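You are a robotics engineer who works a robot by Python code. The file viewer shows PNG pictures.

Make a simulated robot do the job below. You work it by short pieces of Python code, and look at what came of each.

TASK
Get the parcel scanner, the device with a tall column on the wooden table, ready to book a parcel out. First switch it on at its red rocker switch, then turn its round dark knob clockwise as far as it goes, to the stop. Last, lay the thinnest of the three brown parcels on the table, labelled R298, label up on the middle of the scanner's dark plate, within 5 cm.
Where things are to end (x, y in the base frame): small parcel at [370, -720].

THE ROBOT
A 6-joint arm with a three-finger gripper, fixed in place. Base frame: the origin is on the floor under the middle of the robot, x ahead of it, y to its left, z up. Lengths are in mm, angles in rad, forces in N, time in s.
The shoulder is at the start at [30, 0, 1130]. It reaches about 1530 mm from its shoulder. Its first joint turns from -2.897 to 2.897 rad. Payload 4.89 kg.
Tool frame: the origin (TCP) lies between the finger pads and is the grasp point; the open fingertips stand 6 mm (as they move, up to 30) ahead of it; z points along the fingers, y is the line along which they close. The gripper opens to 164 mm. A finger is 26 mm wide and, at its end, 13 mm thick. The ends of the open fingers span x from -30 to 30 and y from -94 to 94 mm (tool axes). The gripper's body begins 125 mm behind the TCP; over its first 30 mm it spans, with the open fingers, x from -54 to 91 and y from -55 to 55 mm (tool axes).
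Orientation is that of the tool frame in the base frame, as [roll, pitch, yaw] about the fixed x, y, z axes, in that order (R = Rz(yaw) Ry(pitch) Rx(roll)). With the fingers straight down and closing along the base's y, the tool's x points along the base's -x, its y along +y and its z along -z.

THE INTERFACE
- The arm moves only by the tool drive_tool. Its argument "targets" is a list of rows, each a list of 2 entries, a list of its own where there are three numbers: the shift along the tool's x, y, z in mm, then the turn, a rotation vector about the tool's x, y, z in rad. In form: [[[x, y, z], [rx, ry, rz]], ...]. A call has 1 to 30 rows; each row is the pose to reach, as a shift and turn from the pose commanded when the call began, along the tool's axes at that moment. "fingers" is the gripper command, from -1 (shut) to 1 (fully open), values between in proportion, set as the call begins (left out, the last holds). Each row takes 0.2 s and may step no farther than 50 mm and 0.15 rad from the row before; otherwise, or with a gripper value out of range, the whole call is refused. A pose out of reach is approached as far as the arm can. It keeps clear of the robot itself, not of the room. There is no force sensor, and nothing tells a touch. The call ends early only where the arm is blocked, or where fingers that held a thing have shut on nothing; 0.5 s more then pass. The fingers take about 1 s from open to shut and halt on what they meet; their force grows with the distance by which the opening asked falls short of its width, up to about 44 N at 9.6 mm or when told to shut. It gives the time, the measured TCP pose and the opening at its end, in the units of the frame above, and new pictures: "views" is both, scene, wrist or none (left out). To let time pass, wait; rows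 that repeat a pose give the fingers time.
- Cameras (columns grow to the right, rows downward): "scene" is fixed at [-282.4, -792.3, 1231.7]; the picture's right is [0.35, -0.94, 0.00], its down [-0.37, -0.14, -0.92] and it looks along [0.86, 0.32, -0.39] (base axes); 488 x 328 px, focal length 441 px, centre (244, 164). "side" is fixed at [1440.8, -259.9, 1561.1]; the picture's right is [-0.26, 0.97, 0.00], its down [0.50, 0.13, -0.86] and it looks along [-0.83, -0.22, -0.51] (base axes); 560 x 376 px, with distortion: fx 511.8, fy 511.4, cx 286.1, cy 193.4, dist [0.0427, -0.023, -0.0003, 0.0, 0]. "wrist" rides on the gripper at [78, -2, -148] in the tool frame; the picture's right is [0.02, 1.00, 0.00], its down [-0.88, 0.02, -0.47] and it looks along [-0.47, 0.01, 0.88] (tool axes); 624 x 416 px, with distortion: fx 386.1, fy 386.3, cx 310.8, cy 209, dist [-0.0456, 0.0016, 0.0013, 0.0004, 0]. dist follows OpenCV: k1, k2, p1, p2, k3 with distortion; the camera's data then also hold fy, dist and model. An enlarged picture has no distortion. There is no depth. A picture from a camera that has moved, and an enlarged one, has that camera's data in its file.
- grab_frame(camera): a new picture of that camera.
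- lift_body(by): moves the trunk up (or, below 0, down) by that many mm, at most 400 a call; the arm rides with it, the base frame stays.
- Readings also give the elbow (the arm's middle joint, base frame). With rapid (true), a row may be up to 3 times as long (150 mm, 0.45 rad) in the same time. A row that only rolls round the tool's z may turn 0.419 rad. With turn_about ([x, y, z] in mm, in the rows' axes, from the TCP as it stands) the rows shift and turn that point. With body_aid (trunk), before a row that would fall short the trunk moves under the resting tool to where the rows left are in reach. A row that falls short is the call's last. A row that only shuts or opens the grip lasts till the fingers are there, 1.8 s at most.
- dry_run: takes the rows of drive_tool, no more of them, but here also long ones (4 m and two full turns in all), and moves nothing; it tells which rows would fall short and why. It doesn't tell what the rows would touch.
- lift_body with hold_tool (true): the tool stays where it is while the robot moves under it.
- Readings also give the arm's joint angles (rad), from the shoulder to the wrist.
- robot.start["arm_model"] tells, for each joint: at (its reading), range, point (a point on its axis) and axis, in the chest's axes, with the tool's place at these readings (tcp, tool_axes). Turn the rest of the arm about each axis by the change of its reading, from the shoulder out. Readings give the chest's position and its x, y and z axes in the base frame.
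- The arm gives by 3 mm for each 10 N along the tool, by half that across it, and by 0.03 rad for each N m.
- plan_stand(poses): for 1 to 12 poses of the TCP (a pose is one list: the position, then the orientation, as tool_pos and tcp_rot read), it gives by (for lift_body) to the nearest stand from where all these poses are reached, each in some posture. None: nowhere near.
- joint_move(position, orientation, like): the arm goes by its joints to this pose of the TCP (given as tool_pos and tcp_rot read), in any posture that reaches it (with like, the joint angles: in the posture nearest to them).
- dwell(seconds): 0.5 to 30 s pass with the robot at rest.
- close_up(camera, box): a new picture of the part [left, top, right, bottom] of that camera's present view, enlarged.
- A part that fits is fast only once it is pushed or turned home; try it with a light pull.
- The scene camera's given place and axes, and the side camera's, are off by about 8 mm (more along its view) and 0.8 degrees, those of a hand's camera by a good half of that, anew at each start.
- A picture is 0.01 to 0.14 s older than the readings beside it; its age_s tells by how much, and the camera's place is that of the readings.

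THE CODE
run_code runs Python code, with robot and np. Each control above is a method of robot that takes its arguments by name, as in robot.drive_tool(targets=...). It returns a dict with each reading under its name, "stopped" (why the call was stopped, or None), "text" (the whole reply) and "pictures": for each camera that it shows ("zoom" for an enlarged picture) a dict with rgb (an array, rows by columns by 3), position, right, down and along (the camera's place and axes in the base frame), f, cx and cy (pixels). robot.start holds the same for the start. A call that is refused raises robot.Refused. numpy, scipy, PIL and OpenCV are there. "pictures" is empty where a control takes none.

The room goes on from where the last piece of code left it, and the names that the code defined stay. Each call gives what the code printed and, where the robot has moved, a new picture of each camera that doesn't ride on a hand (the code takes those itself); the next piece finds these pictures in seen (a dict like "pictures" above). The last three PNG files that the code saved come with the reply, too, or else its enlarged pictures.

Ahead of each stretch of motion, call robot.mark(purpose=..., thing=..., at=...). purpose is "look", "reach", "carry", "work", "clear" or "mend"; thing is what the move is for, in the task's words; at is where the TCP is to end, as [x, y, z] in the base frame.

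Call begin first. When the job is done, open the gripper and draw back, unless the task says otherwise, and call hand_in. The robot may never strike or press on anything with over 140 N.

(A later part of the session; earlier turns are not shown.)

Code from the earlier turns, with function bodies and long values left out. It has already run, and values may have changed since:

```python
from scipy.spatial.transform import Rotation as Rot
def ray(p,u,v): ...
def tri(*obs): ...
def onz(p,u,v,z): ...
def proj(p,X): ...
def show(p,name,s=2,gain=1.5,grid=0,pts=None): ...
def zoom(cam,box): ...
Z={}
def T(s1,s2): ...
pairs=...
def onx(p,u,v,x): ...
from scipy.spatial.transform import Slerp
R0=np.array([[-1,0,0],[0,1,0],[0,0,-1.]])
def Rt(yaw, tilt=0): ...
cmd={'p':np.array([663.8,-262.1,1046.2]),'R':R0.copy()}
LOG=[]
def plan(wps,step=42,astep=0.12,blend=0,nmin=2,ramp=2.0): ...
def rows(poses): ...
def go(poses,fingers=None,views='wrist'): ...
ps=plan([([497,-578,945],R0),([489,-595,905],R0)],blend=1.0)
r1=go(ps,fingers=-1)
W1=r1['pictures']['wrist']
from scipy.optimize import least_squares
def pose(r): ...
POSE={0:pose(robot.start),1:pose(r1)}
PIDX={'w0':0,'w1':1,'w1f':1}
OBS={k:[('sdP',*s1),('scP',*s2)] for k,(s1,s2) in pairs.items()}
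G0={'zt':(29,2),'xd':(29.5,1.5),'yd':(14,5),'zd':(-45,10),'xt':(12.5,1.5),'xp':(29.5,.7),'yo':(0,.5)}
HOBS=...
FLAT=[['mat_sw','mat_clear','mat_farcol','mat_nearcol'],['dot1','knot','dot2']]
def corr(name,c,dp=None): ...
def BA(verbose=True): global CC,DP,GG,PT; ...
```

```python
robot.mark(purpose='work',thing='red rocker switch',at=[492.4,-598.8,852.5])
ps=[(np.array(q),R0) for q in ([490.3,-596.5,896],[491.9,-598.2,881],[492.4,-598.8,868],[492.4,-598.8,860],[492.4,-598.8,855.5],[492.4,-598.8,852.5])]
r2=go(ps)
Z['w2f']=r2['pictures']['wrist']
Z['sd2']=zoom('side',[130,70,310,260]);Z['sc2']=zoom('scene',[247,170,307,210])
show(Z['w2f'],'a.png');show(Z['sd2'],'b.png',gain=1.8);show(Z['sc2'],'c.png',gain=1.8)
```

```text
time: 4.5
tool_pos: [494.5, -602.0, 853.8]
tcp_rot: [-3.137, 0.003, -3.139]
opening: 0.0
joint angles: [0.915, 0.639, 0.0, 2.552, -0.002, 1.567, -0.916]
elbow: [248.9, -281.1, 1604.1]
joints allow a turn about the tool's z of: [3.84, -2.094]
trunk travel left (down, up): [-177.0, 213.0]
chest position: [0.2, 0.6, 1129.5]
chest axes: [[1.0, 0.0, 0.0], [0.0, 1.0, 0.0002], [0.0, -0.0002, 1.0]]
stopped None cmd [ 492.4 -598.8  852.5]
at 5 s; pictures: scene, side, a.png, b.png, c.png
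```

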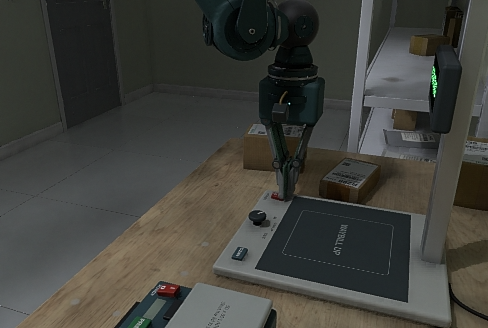

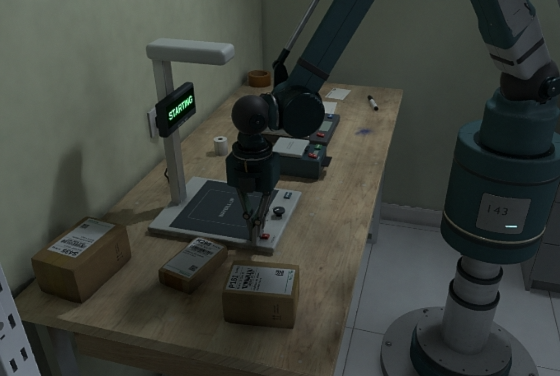

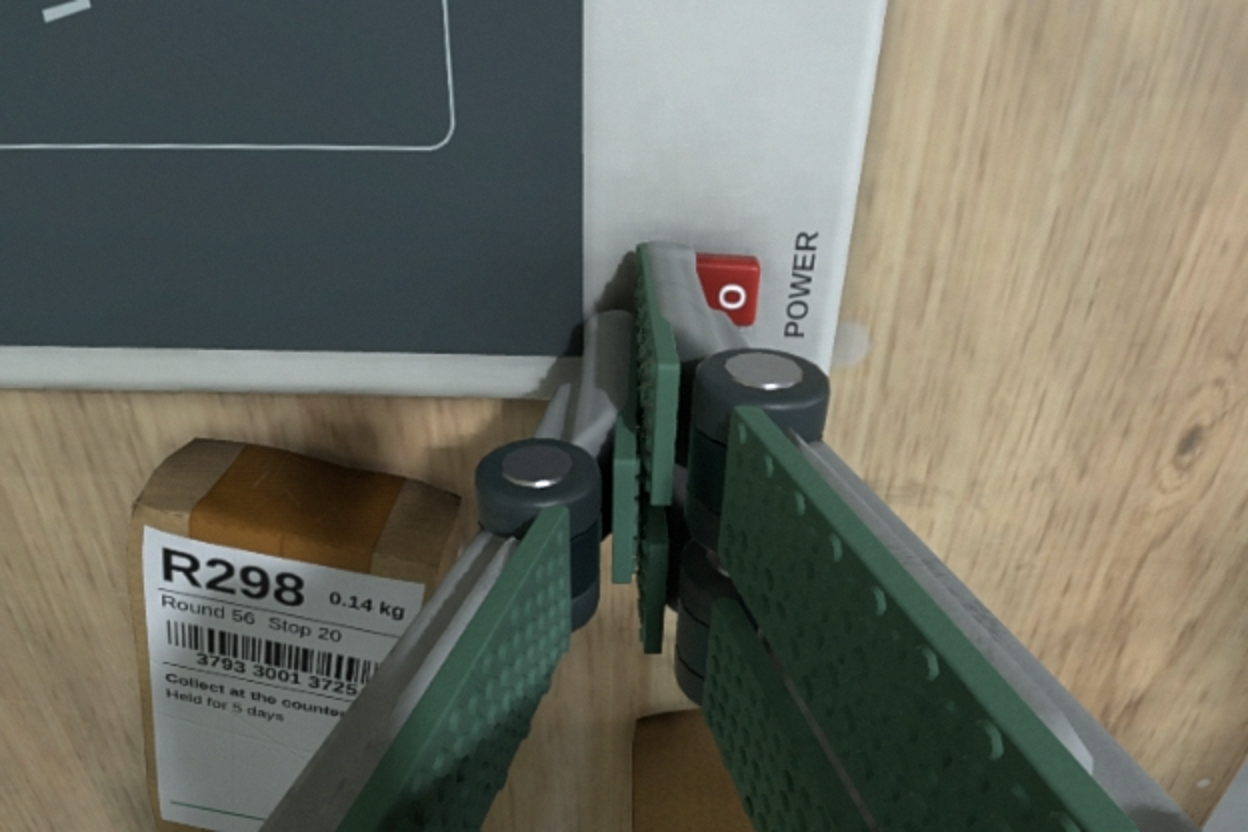

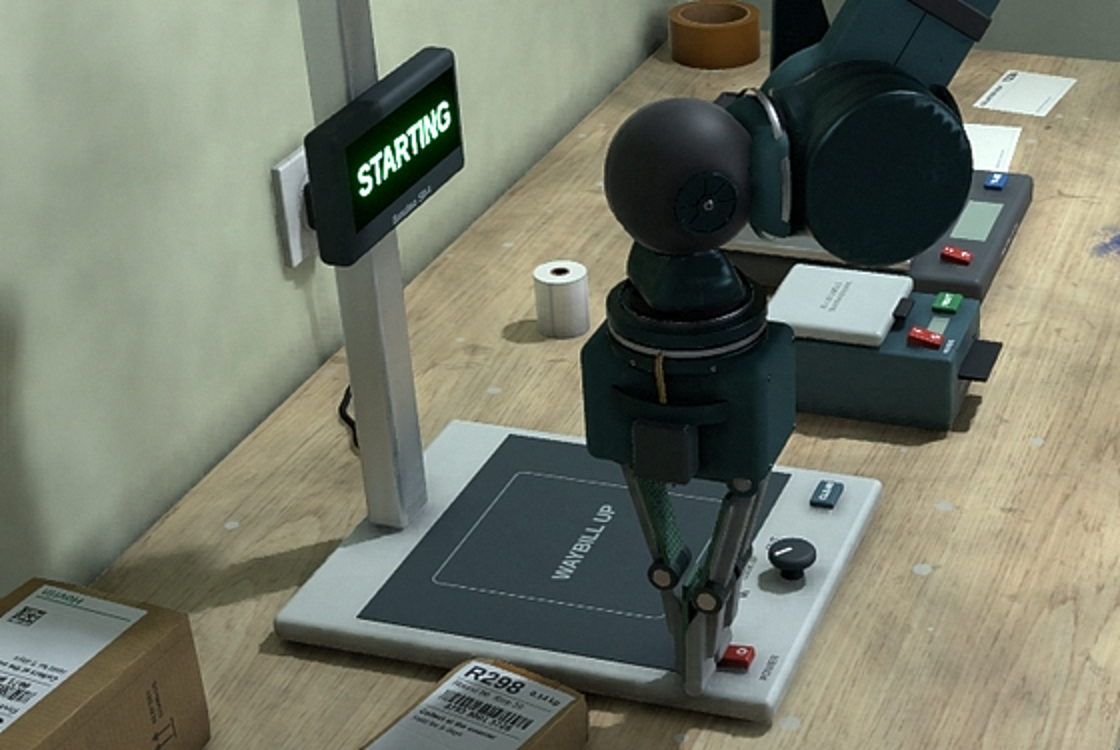

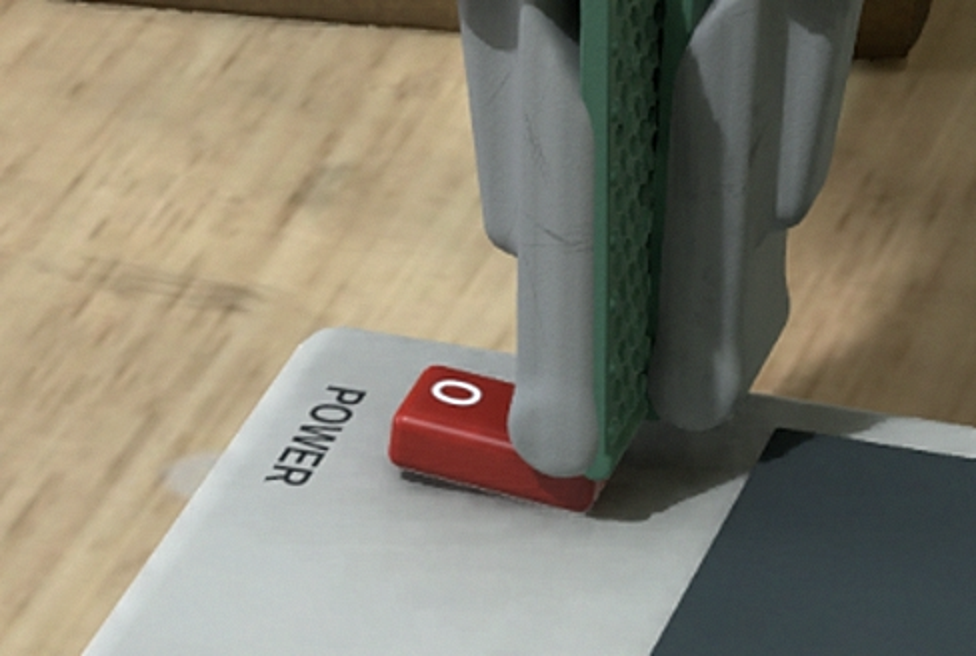

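```python
C=lambda n:corr(n,CC,DP)
print('knob mid',tri((C('sdK'),538.5/2,341/2),(C('scC'),236,135)), 'dia', 269/2/Z['sdK']['f']*((np.array([370,-575,835])-C('sdK')['position'])@C('sdK')['along']))
m0=onz(C('sdK'),533/2,307/2,840);m1=onz(C('sdK'),445/2,339/2,840);print(m0,m1,np.degrees(np.arctan2(*(m1-m0)[[1,0]])))
for n,(u,v) in {'IN':(294,140),'LOOK':(287,170),'OUT':(260,199)}.items(): print(n,onz(C('scC'),u,v,819))
def fo(mm): return mm/164*2-1
robot.mark(purpose='reach',thing='round dark knob',at=[370,-575,892])
ps=plan([([490,-598,900],R0),([385,-577,900],Rt(20)),([370,-575,892],Rt(20))],step=36,blend=0.7)
for p_,_ in ps: print(p_.round())
r3=go(ps[:2],views=None)
r3=go(ps[2:],fingers=fo(58))
Z['w3f']=r3['pictures']['wrist'];Z['w3']=zoom('wrist',[192,50,462,230])
Z['sd3']=zoom('side',[130,70,330,260])
show(Z['w3f'],'a.png');show(Z['w3'],'b.png');show(Z['sd3'],'c.png',gain=1.8)
```

```text
knob mid (array([ 370.9, -576.1,  835.1]), [0.2, 0.2]) dia 32.011791828404256
[ 371.2 -576.4  840. ] [ 380.7 -584.5  840. ] -40.45195759087466
IN [ 402.4 -600.   819. ]
LOOK [ 370.7 -605.3  819. ]
OUT [ 338.7 -600.2  819. ]
[ 492. -599.  862.]
[ 489. -598.  885.]
[ 469. -594.  900.]
[ 435. -587.  900.]
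[ 401. -580.  900.]
[ 379. -576.  896.]
[ 370. -575.  892.]
time: 5.4
tool_pos: [489.5, -597.0, 883.7]
tcp_rot: [3.141, 0.0, -3.139]
opening: 0.0
joint angles: [0.916, 0.592, 0.0, 2.508, 0.0, 1.571, -0.916]
elbow: [228.3, -263.4, 1622.8]
joints allow a turn about the tool's z of: [3.84, -2.094]
trunk travel left (down, up): [-177.0, 213.0]
chest position: [0.2, 0.9, 1129.4]
chest axes: [[1.0, 0.0, 0.0], [0.0, 1.0, -0.0001], [0.0, 0.0001, 1.0]]
stopped None cmd [ 489.4 -598.   884.5]
time: 6.9
tool_pos: [370.2, -575.6, 893.2]
tcp_rot: [-3.138, 0.004, -2.798]
opening: 57.8
joint angles: [1.038, 0.487, 0.0, 2.583, 0.003, 1.567, -1.382]
elbow: [171.9, -241.0, 1653.1]
joints allow a turn about the tool's z of: [4.363, -1.571]
trunk travel left (down, up): [-177.0, 213.0]
chest position: [0.2, 0.8, 1129.4]
chest axes: [[1.0, -0.0001, 0.0], [0.0001, 1.0, 0.0], [0.0, 0.0, 1.0]]
stopped None cmd [ 370. -575.  892.]
at 7 s; pictures: scene, side, a.png, b.png, c.png
```

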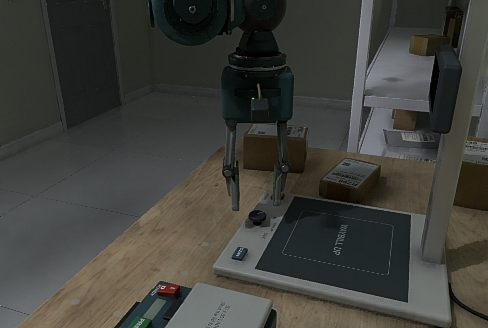

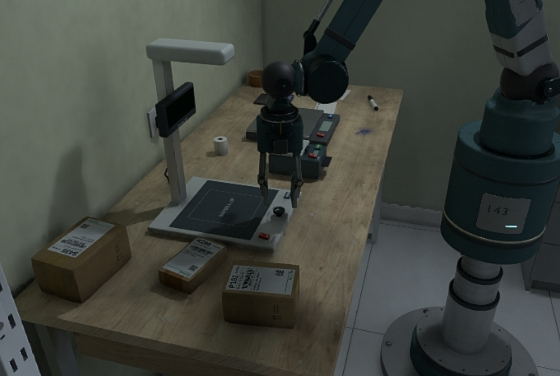

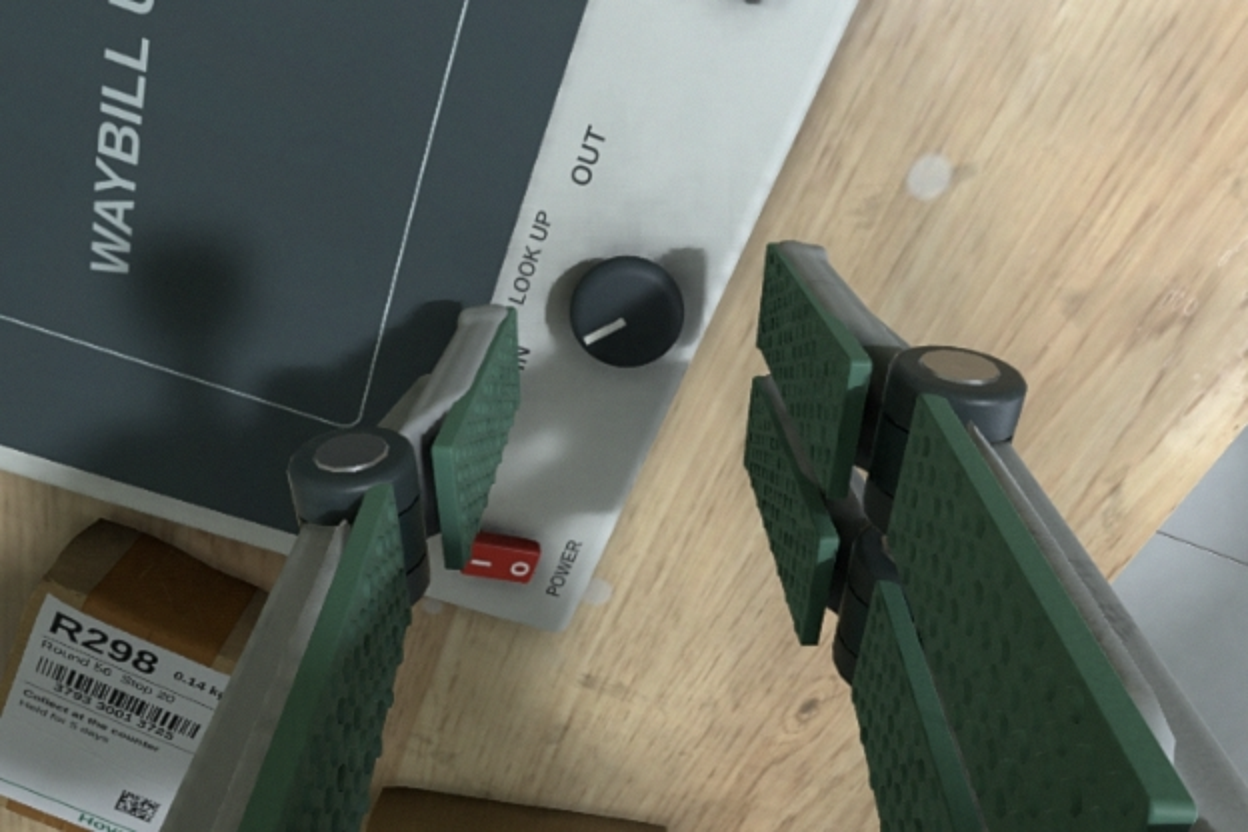

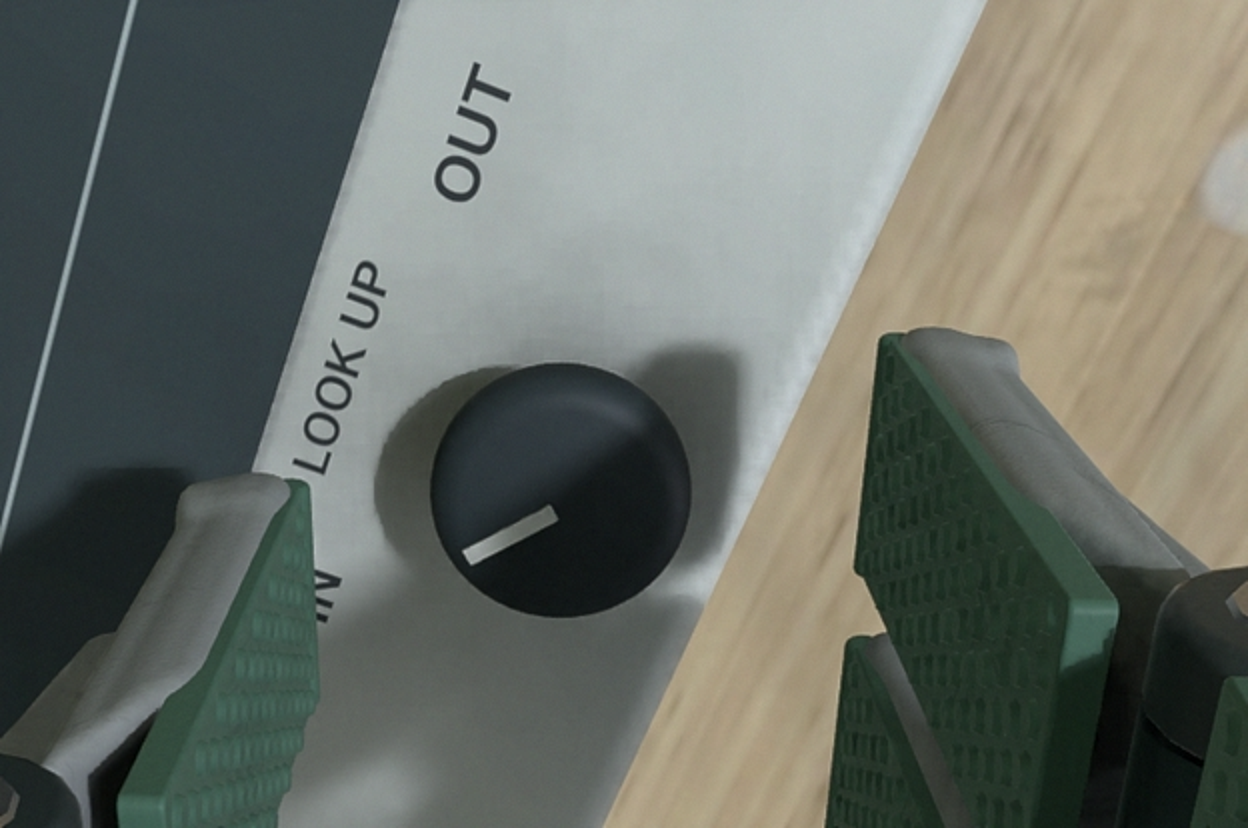

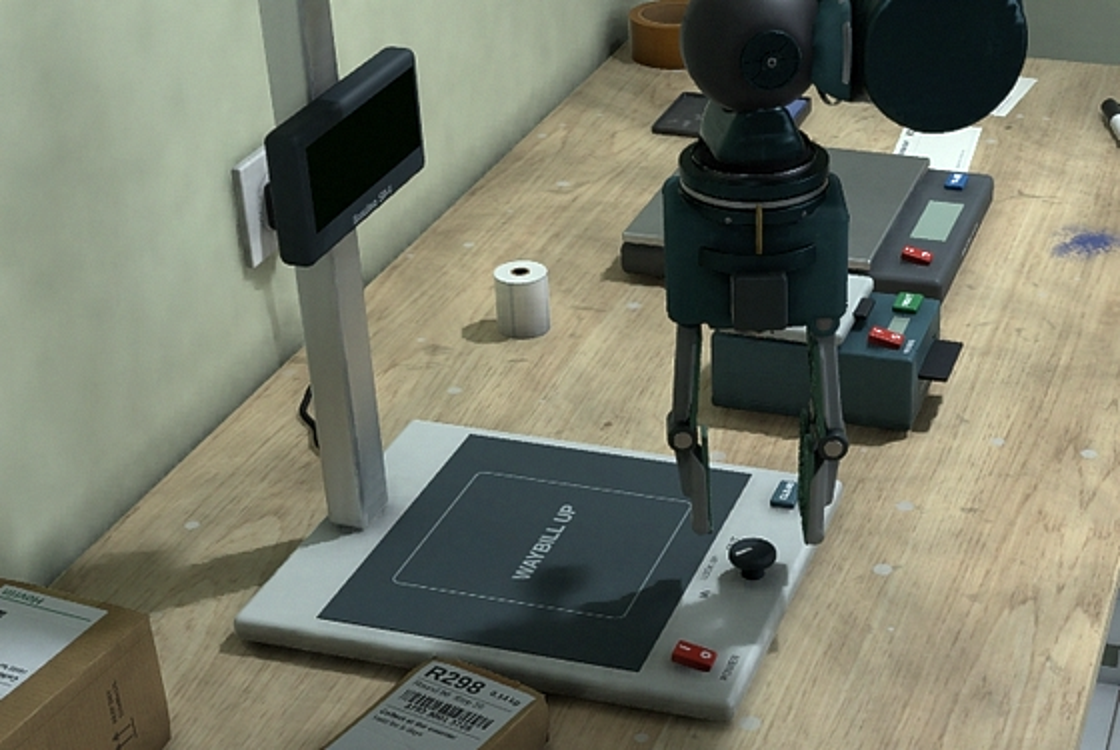

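```python
Z['sdS3']=zoom('side',[245,222,285,249]);Z['scS3']=zoom('scene',[257,184,297,211]);Z['w3s']=zoom('wrist',[200,245,320,325])
show(Z['sdS3'],'a.png');show(Z['scS3'],'b.png');show(Z['w3s'],'c.png')
print('O when pressed',onx(C('sc2'),456/2,392/2,476.3),'O off',PT['O'])
for nm,(u,v) in {'top edge O end':(398,421),'top edge mid':(510,450),'bot O':(392,466),'bot I':(585,511)}.items(): print(nm,onx(C('sc2'),u/2,v/2,467.5))
for nm,(u,v) in {'top edge O end':(335,320),'top edge I':(612,309),'bot O':(342,378),'bot I':(630,386)}.items(): print(nm,onx(C('scS'),u/2,v/2,467.5))
print('tip',onx(C('sc2'),556/2,476/2,465.5),onx(C('sc2'),600/2,479/2,464.5),onx(C('sc2'),508/2,425/2,465.5))
```

```text
O when pressed [ 476.3 -577.8  828.1] O off [ 476.29310063 -575.67561295  825.91210115]
top edge O end [ 467.5 -573.   827.6]
top edge mid [ 467.5 -587.1  826.1]
bot O [ 467.5 -572.4  821.4]
bot I [ 467.5 -596.7  819.4]
top edge O end [ 467.5 -571.5  824.1]
top edge I [ 467.5 -594.7  829.1]
bot O [ 467.5 -572.2  818.9]
bot I [ 467.5 -596.3  822.4]
tip [ 465.5 -593.5  824.6] [ 464.5 -599.2  825.7] [ 465.5 -587.4  830.5]
at 7 s; pictures: a.png, b.png, c.png
```

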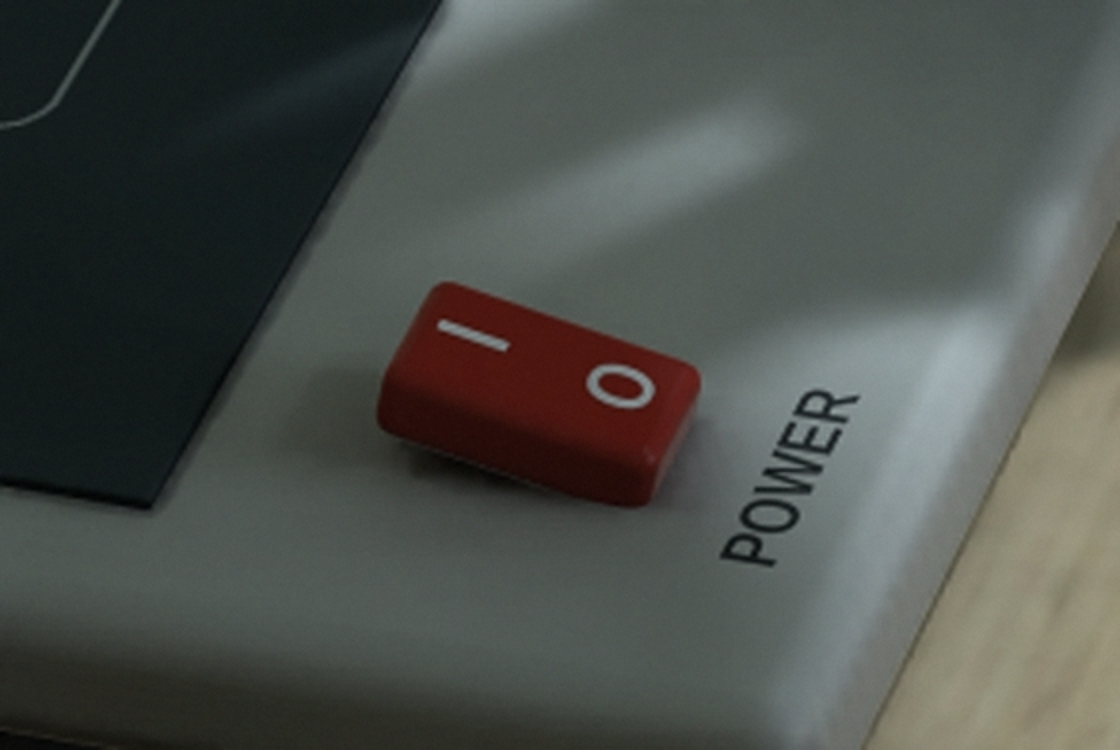

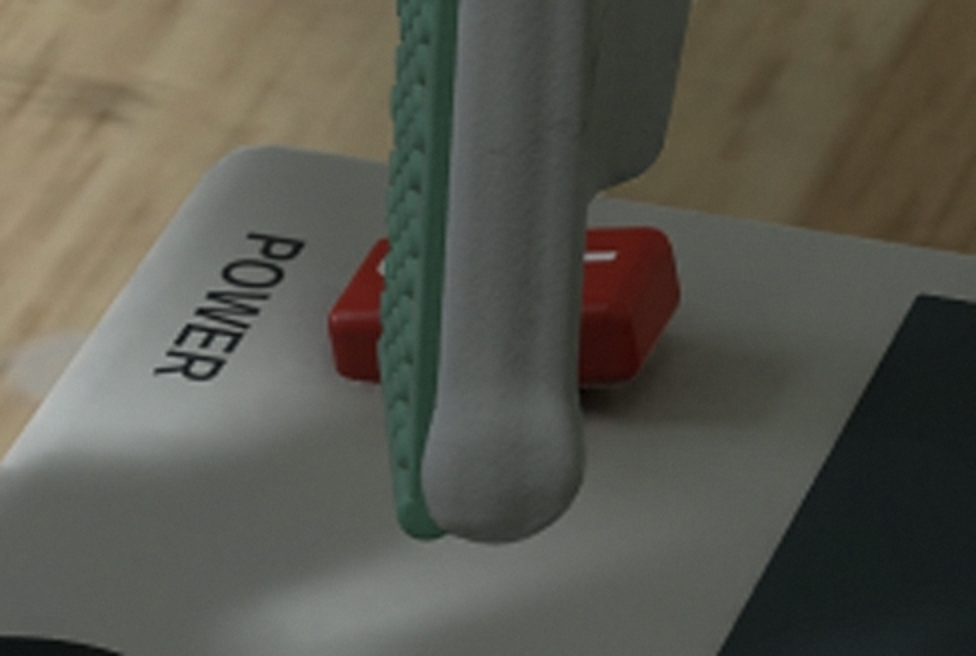

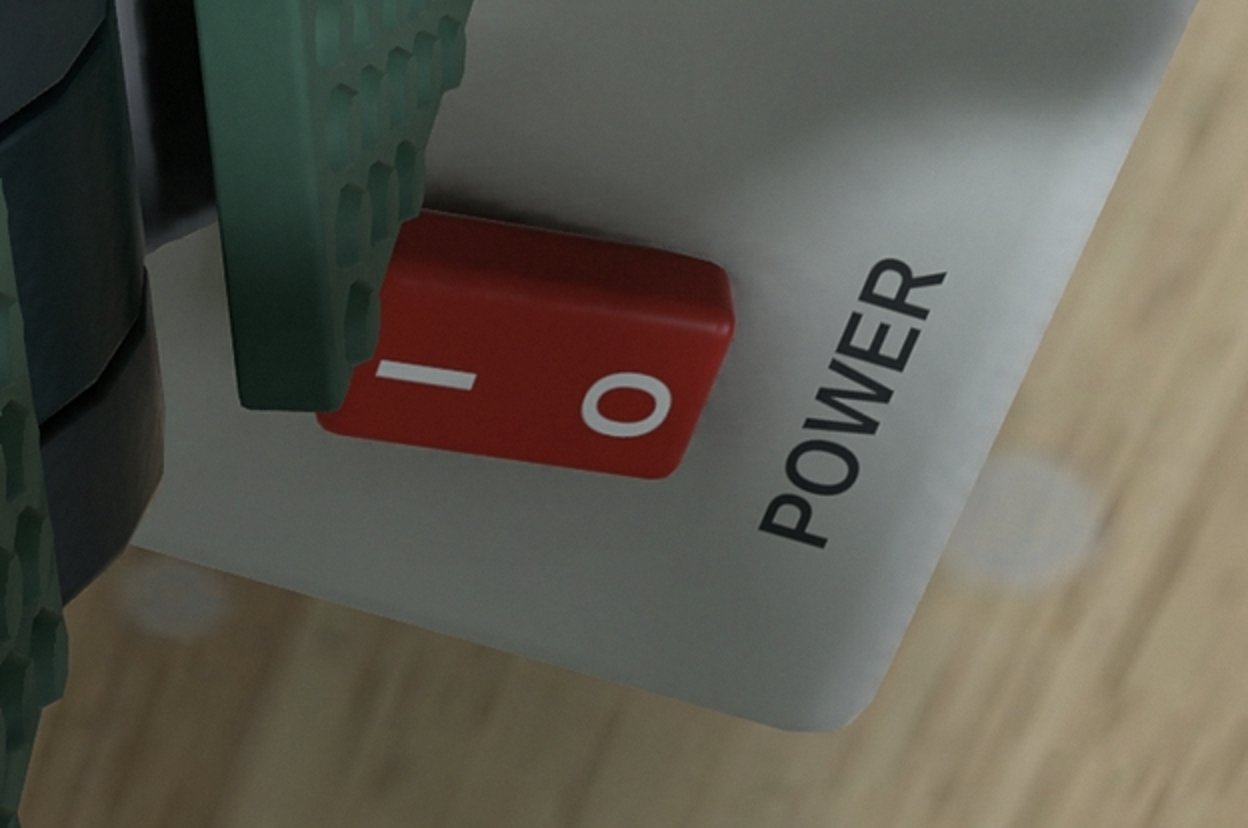

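```python
POSE[2]=pose(r2);POSE[3]=pose(r3);PIDX.update({'w2f':2,'w3f':3,'w3':3,'w3s':3})
OBS['O']+=[('w3s',626,405)];OBS['I']+=[('w3s',426,375)]
OBS['Pfoot']+=[('w3s',825,546),('w2f',803,336)];OBS['Rfoot']+=[('w3s',946,273),('w2f',818,231)]
OBS['lab1']+=[('w3f',49,594),('w2f',145,526)];OBS['knot']+=[('w3f',808,709),('w2f',1191,441)];OBS['dot2']+=[('w2f',1231,784)]
OBS['mark']+=[('w3',510,535)];OBS['knobmid']=[('sdK',538.5,341),('scC',472,270),('w3',561,490)]
OBS['dot3']=[('w3f',929,176),('sdP',1069,340)]
BA()
def totool(X,i): return (POSE[i][1].T@(X-POSE[i][0]-DP[i][:3])).round(1)
X=tri((C('scS3'),422/2,533/2),(C('w3'),298/2,483/2));print(X,totool(X[0],3))
print({k:(POSE[k][0]+v[:3]).round(1) for k,v in DP.items()})
```

```text
res dot2 w2f [-21.6   0.1]
  res hand w1 [ 6.6 -0.2]
cost 43.1433098315672 [12.24   4.948  4.497  0.002 -0.001  0.011  9.062  1.178  0.893  0.006
  0.011 -0.004 -3.94  -2.015  2.844  0.001  0.003  0.003] {'zt': np.float64(28.6), 'xd': np.float64(30.8), 'yd': np.float64(16.9), 'zd': np.float64(-43.3), 'xt': np.float64(12.5), 'xp': np.float64(29.3), 'yo': np.float64(0.0)}
mat_sw [ 497.  -613.6  819.5] [0.6 0.8 1.9]
mat_clear [ 247.2 -613.9  819.7] [1.5 1.1 2. ]
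mat_farcol [ 246.1 -834.   819.5] [1.6 1.4 2. ]
mat_nearcol [ 495.9 -833.6  819.4] [1.5 1.3 2. ]
I [ 476.9 -589.8  829.2] [0.6 0.7 1.9]
O [ 476.9 -576.2  826.3] [0.6 0.7 1.9]
lab1 [ 541.  -729.6  836. ] [0.9 1.  2. ]
lab2 [ 558.2 -656.3  835.7] [0.9 0.9 2. ]
lab3 [ 683.7 -686.2  837.2] [1.6 1.3 2.2]
lab4 [ 666.7 -759.7  836.5] [1.3 1.2 2.1]
Pfoot [ 489.9 -558.1  819.4] [0.6 0.8 1.9]
Rfoot [ 463.5 -558.2  819.6] [0.6 0.7 1.9]
dot1 [ 500.4 -540.2  798.3] [0.7 0.8 2. ]
knot [ 530.2 -428.3  798.3] [0.9 1.1 2. ]
dot2 [ 690.3 -358.8  798.6] [1.3 1.3 2. ]
pl1 [ 650.3 -459.5  883.5] [1.  1.1 2. ]
pl2 [ 725.  -448.7  882.5] [1.4 1.2 2.1]
qr [ 667.9 -488.3  883.1] [1.1 1.1 2. ]
mark [ 377.3 -581.   840.6] [0.7 0.7 1.9]
knobmid [ 371.6 -576.6  835.4] [0.7 0.8 1.9]
dot3 [ 310.5 -501.3  798.1] [1.  1.1 2.2]
(array([ 371.8, -606.9,  861.5]), [0.3, 0.3]) [  9.2 -30.1  31.8]
{0: array([ 663.1, -262.5, 1046.6]), 1: array([ 491. , -594.8,  904.5]), 2: array([ 493.9, -601.8,  853.3]), 3: array([ 370.2, -575.4,  893.2])}
at 7 s; pictures: none, as the robot has not moved
```

```python
OBS['dot2']=OBS['dot2'][:-1];BA(False)
robot.mark(purpose='mend',thing='red rocker switch',at=[476,-564.3,852.4])
ps=plan([([470,-562.5,892],R0),([476,-561.5,868],R0)],step=36,blend=0.6)
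ps+=[(np.array(q),R0) for q in ([476,-561.5,860.5],[476,-563,856],[476,-564.3,852.4])]
for p_,_ in ps: print(p_.round(1))
r4=go(ps)
Z['w4']=zoom('wrist',[192,90,372,210])
Z['sd4']=zoom('side',[235,212,295,252]);Z['sc4']=zoom('scene',[247,170,307,210])
show(Z['w4'],'a.png');show(Z['sd4'],'b.png',gain=1.8);show(Z['sc4'],'c.png',gain=1.8)
```

```text
res hand w1 [ 6.3 -0.2]
cost 22.00102208706707 [14.012  4.802  4.023  0.002  0.     0.01   8.367  1.495  0.069  0.007
  0.009 -0.004 -3.492 -2.101  2.813  0.     0.     0.001] {'zt': np.float64(28.5), 'xd': np.float64(31.1), 'yd': np.float64(16.9), 'zd': np.float64(-43.5), 'xt': np.float64(12.5), 'xp': np.float64(29.4), 'yo': np.float64(0.0)}
[ 378.8 -573.9  892. ]
[ 400.3 -571.2  892. ]
[ 431.8 -567.3  892. ]
[ 461.4 -563.5  889.4]
[ 473.8 -561.9  877. ]
[ 476.  -561.5  868. ]
[ 476.  -561.5  860.5]
[ 476 -563  856]
[ 476.  -564.3  852.4]
time: 9.2
tool_pos: [475.7, -564.7, 856.0]
tcp_rot: [-3.128, 0.0, 3.14]
opening: 58.8
joint angles: [0.899, 0.597, 0.0, 2.594, -0.009, 1.562, -0.895]
elbow: [240.0, -257.7, 1620.6]
joints allow a turn about the tool's z of: [3.84, -2.094]
trunk travel left (down, up): [-177.0, 213.0]
chest position: [-0.0, 1.1, 1129.5]
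chest axes: [[1.0, 0.0, 0.0002], [0.0, 1.0, -0.0003], [-0.0002, 0.0003, 1.0]]
stopped None cmd [ 476.  -564.3  852.4]
at 9 s; pictures: scene, side, a.png, b.png, c.png
```

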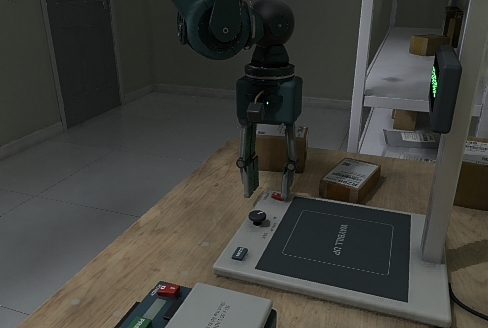

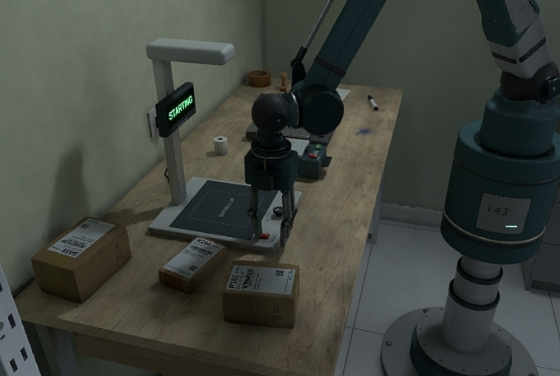

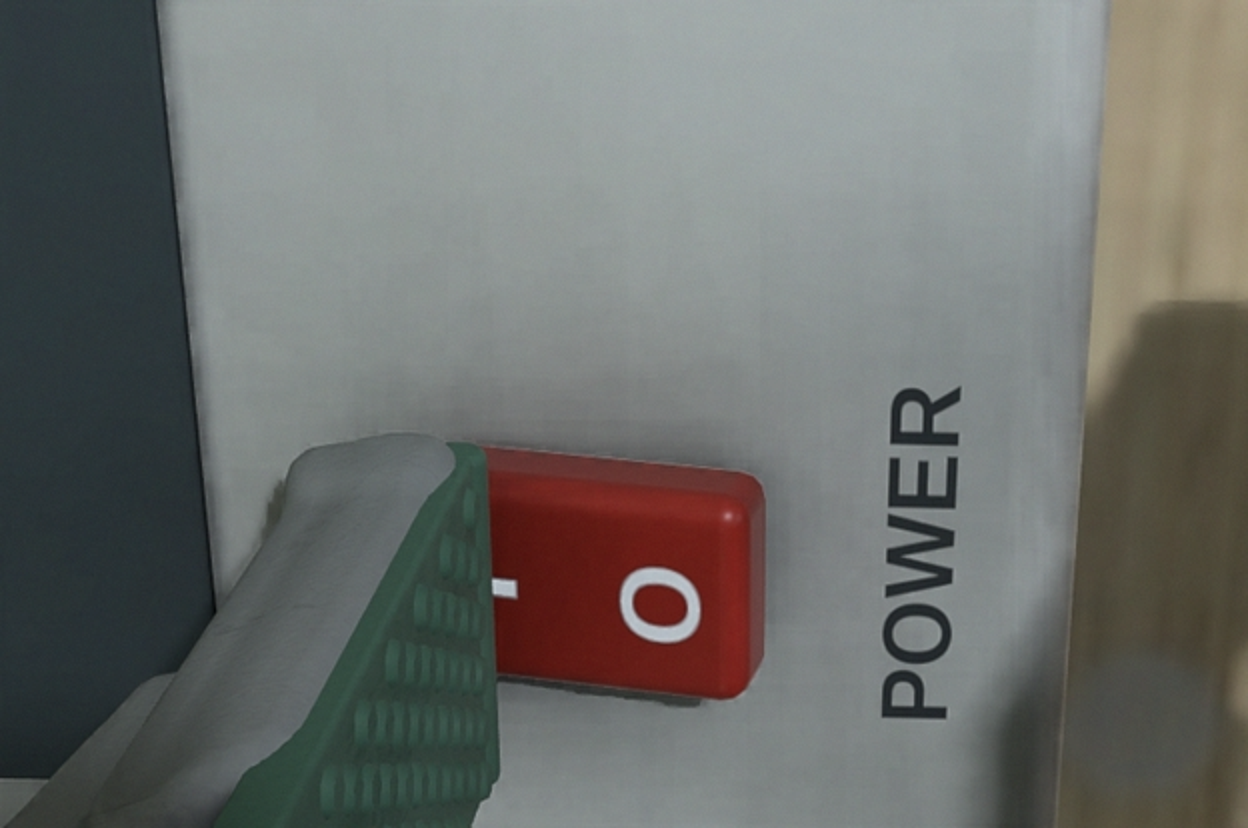

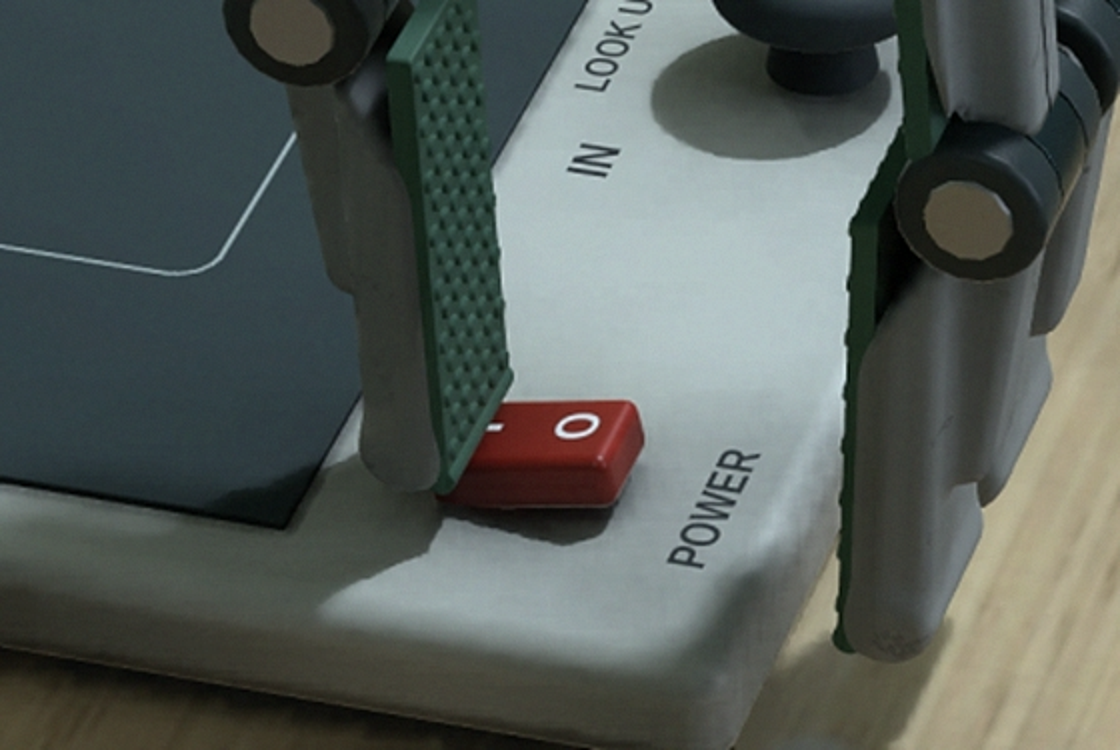

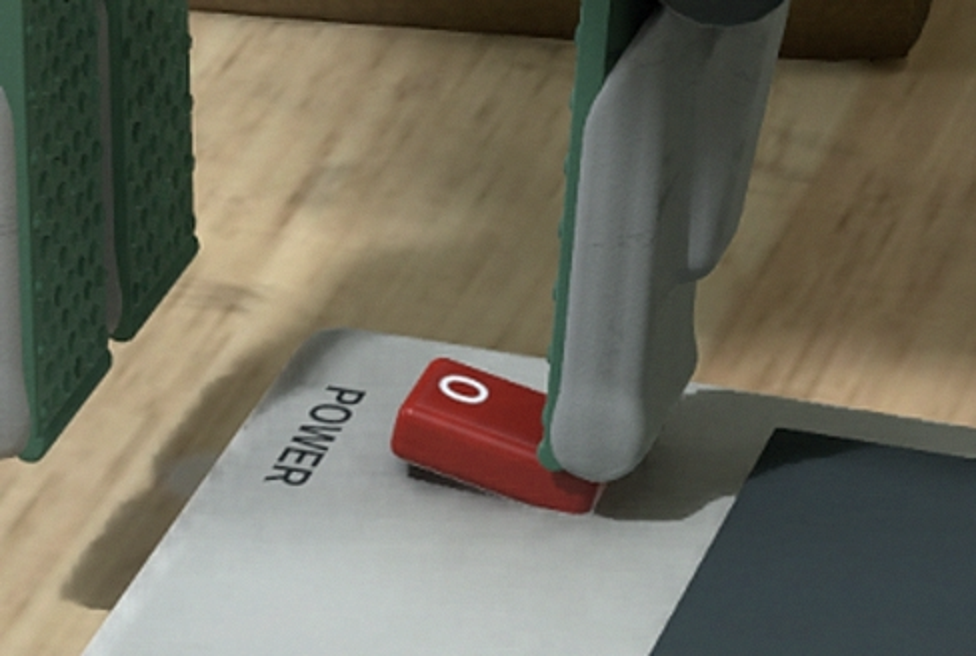

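```python
print('O now',onx(C('sc4'),464/2,389/2,476.6),PT['O'])
robot.mark(purpose='clear',thing='red rocker switch',at=[474,-565,884])
ps=[(np.array(q),R0) for q in ([476,-564.5,858],[476,-565,870],[474,-565,884])]
r5=go(ps,views=None)
Z['sd5']=zoom('side',[130,70,330,260]);Z['sc5']=zoom('scene',[247,170,307,210])
show(Z['sd5'],'b.png',gain=1.8);show(Z['sc5'],'c.png',gain=1.8)
```

```text
O now [ 476.6 -579.1  829.4] [ 477.1065356  -575.93225263  826.34244506]
time: 10.3
tool_pos: [474.6, -564.9, 885.2]
tcp_rot: [3.141, -0.002, 3.141]
opening: 57.9
joint angles: [0.902, 0.553, 0.0, 2.545, -0.002, 1.573, -0.901]
elbow: [223.7, -245.9, 1636.0]
joints allow a turn about the tool's z of: [3.84, -2.094]
trunk travel left (down, up): [-177.0, 213.0]
chest position: [0.3, 0.8, 1129.4]
chest axes: [[1.0, 0.0, -0.0001], [0.0, 1.0, 0.0], [0.0001, 0.0, 1.0]]
stopped None cmd [ 474 -565  884]
at 10 s; pictures: scene, side, b.png, c.png
```

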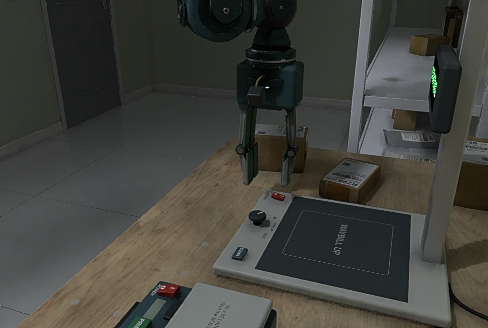

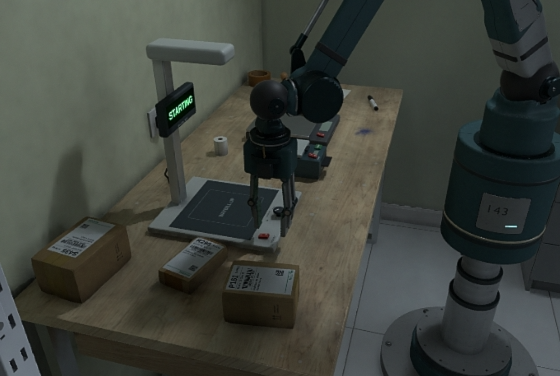

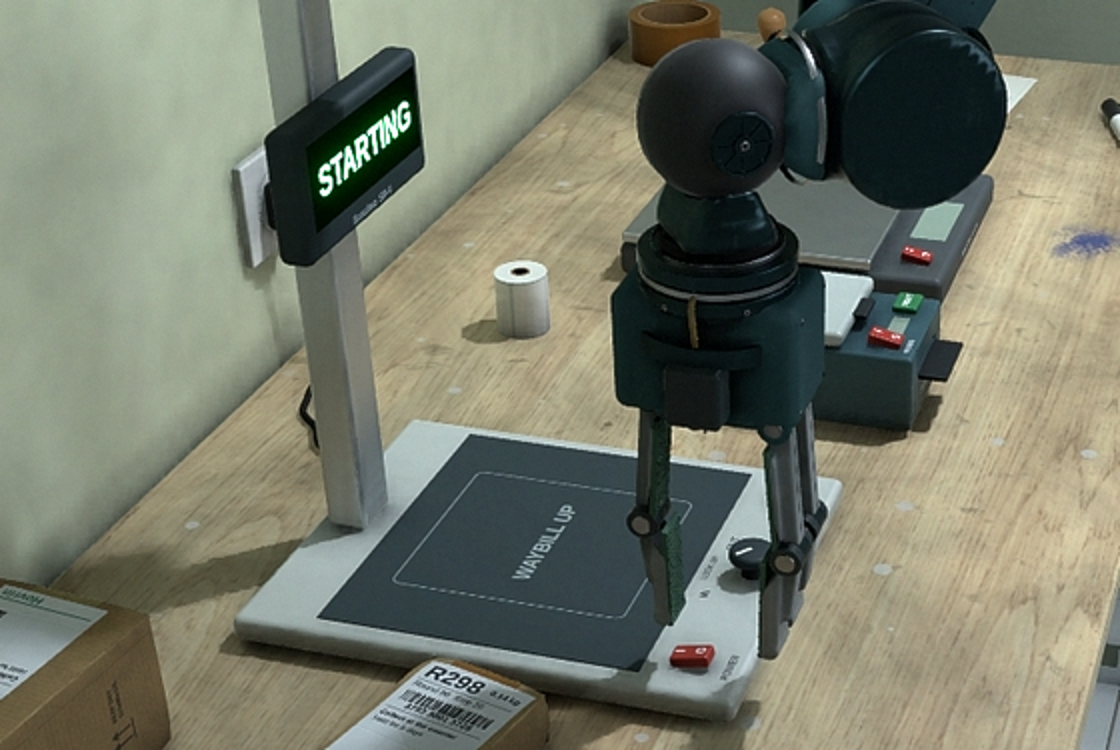

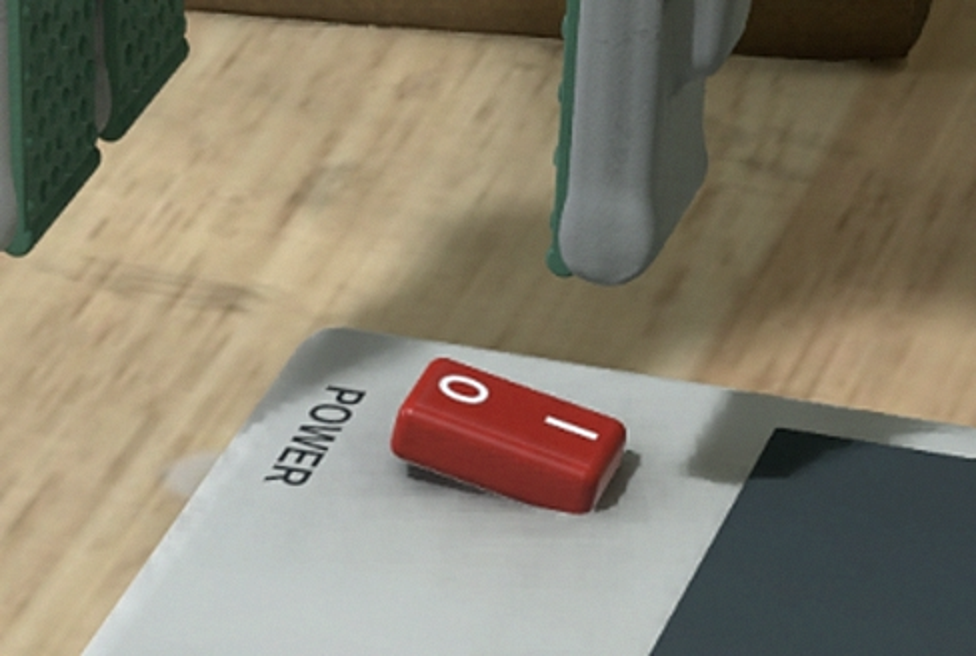

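```python
print(PT['knobmid'])
K=np.array([371.4,-576.3,854.5])
robot.mark(purpose='reach',thing='round dark knob',at=K.tolist())
ps=plan([([372,-576.3,886],Rt(25)),(K,Rt(25))],step=34,blend=0.5)
for p_,_ in ps: print(p_.round(1))
r6=go(ps)
Z['w6']=zoom('wrist',[222,90,432,230]);Z['sd6']=zoom('side',[130,70,330,260]);Z['sc6']=zoom('scene',[227,195,287,235])
show(Z['w6'],'a.png');show(Z['sd6'],'b.png',gain=1.8);show(Z['sc6'],'c.png',gain=1.8)
```

```text
[ 371.54350667 -576.36747555  835.37353056]
[ 466.7 -565.8  884.1]
[ 449.  -567.8  884.5]
[ 423.  -570.6  885. ]
[ 397.  -573.5  885.5]
[ 375.1 -575.9  880.8]
[ 371.6 -576.3  863.3]
[ 371.4 -576.3  854.5]
time: 12.0
tool_pos: [371.3, -576.7, 854.5]
tcp_rot: [-3.14, -0.002, -2.709]
opening: 57.9
joint angles: [1.035, 0.553, 0.0, 2.653, 0.0, 1.569, -1.47]
elbow: [188.4, -267.7, 1635.6]
joints allow a turn about the tool's z of: [4.363, -1.396]
trunk travel left (down, up): [-177.0, 213.0]
chest position: [0.3, 0.7, 1129.4]
chest axes: [[1.0, 0.0, -0.0001], [0.0, 1.0, 0.0001], [0.0001, -0.0001, 1.0]]
stopped None cmd [ 371.4 -576.3  854.5]
at 12 s; pictures: scene, side, a.png, b.png, c.png
```

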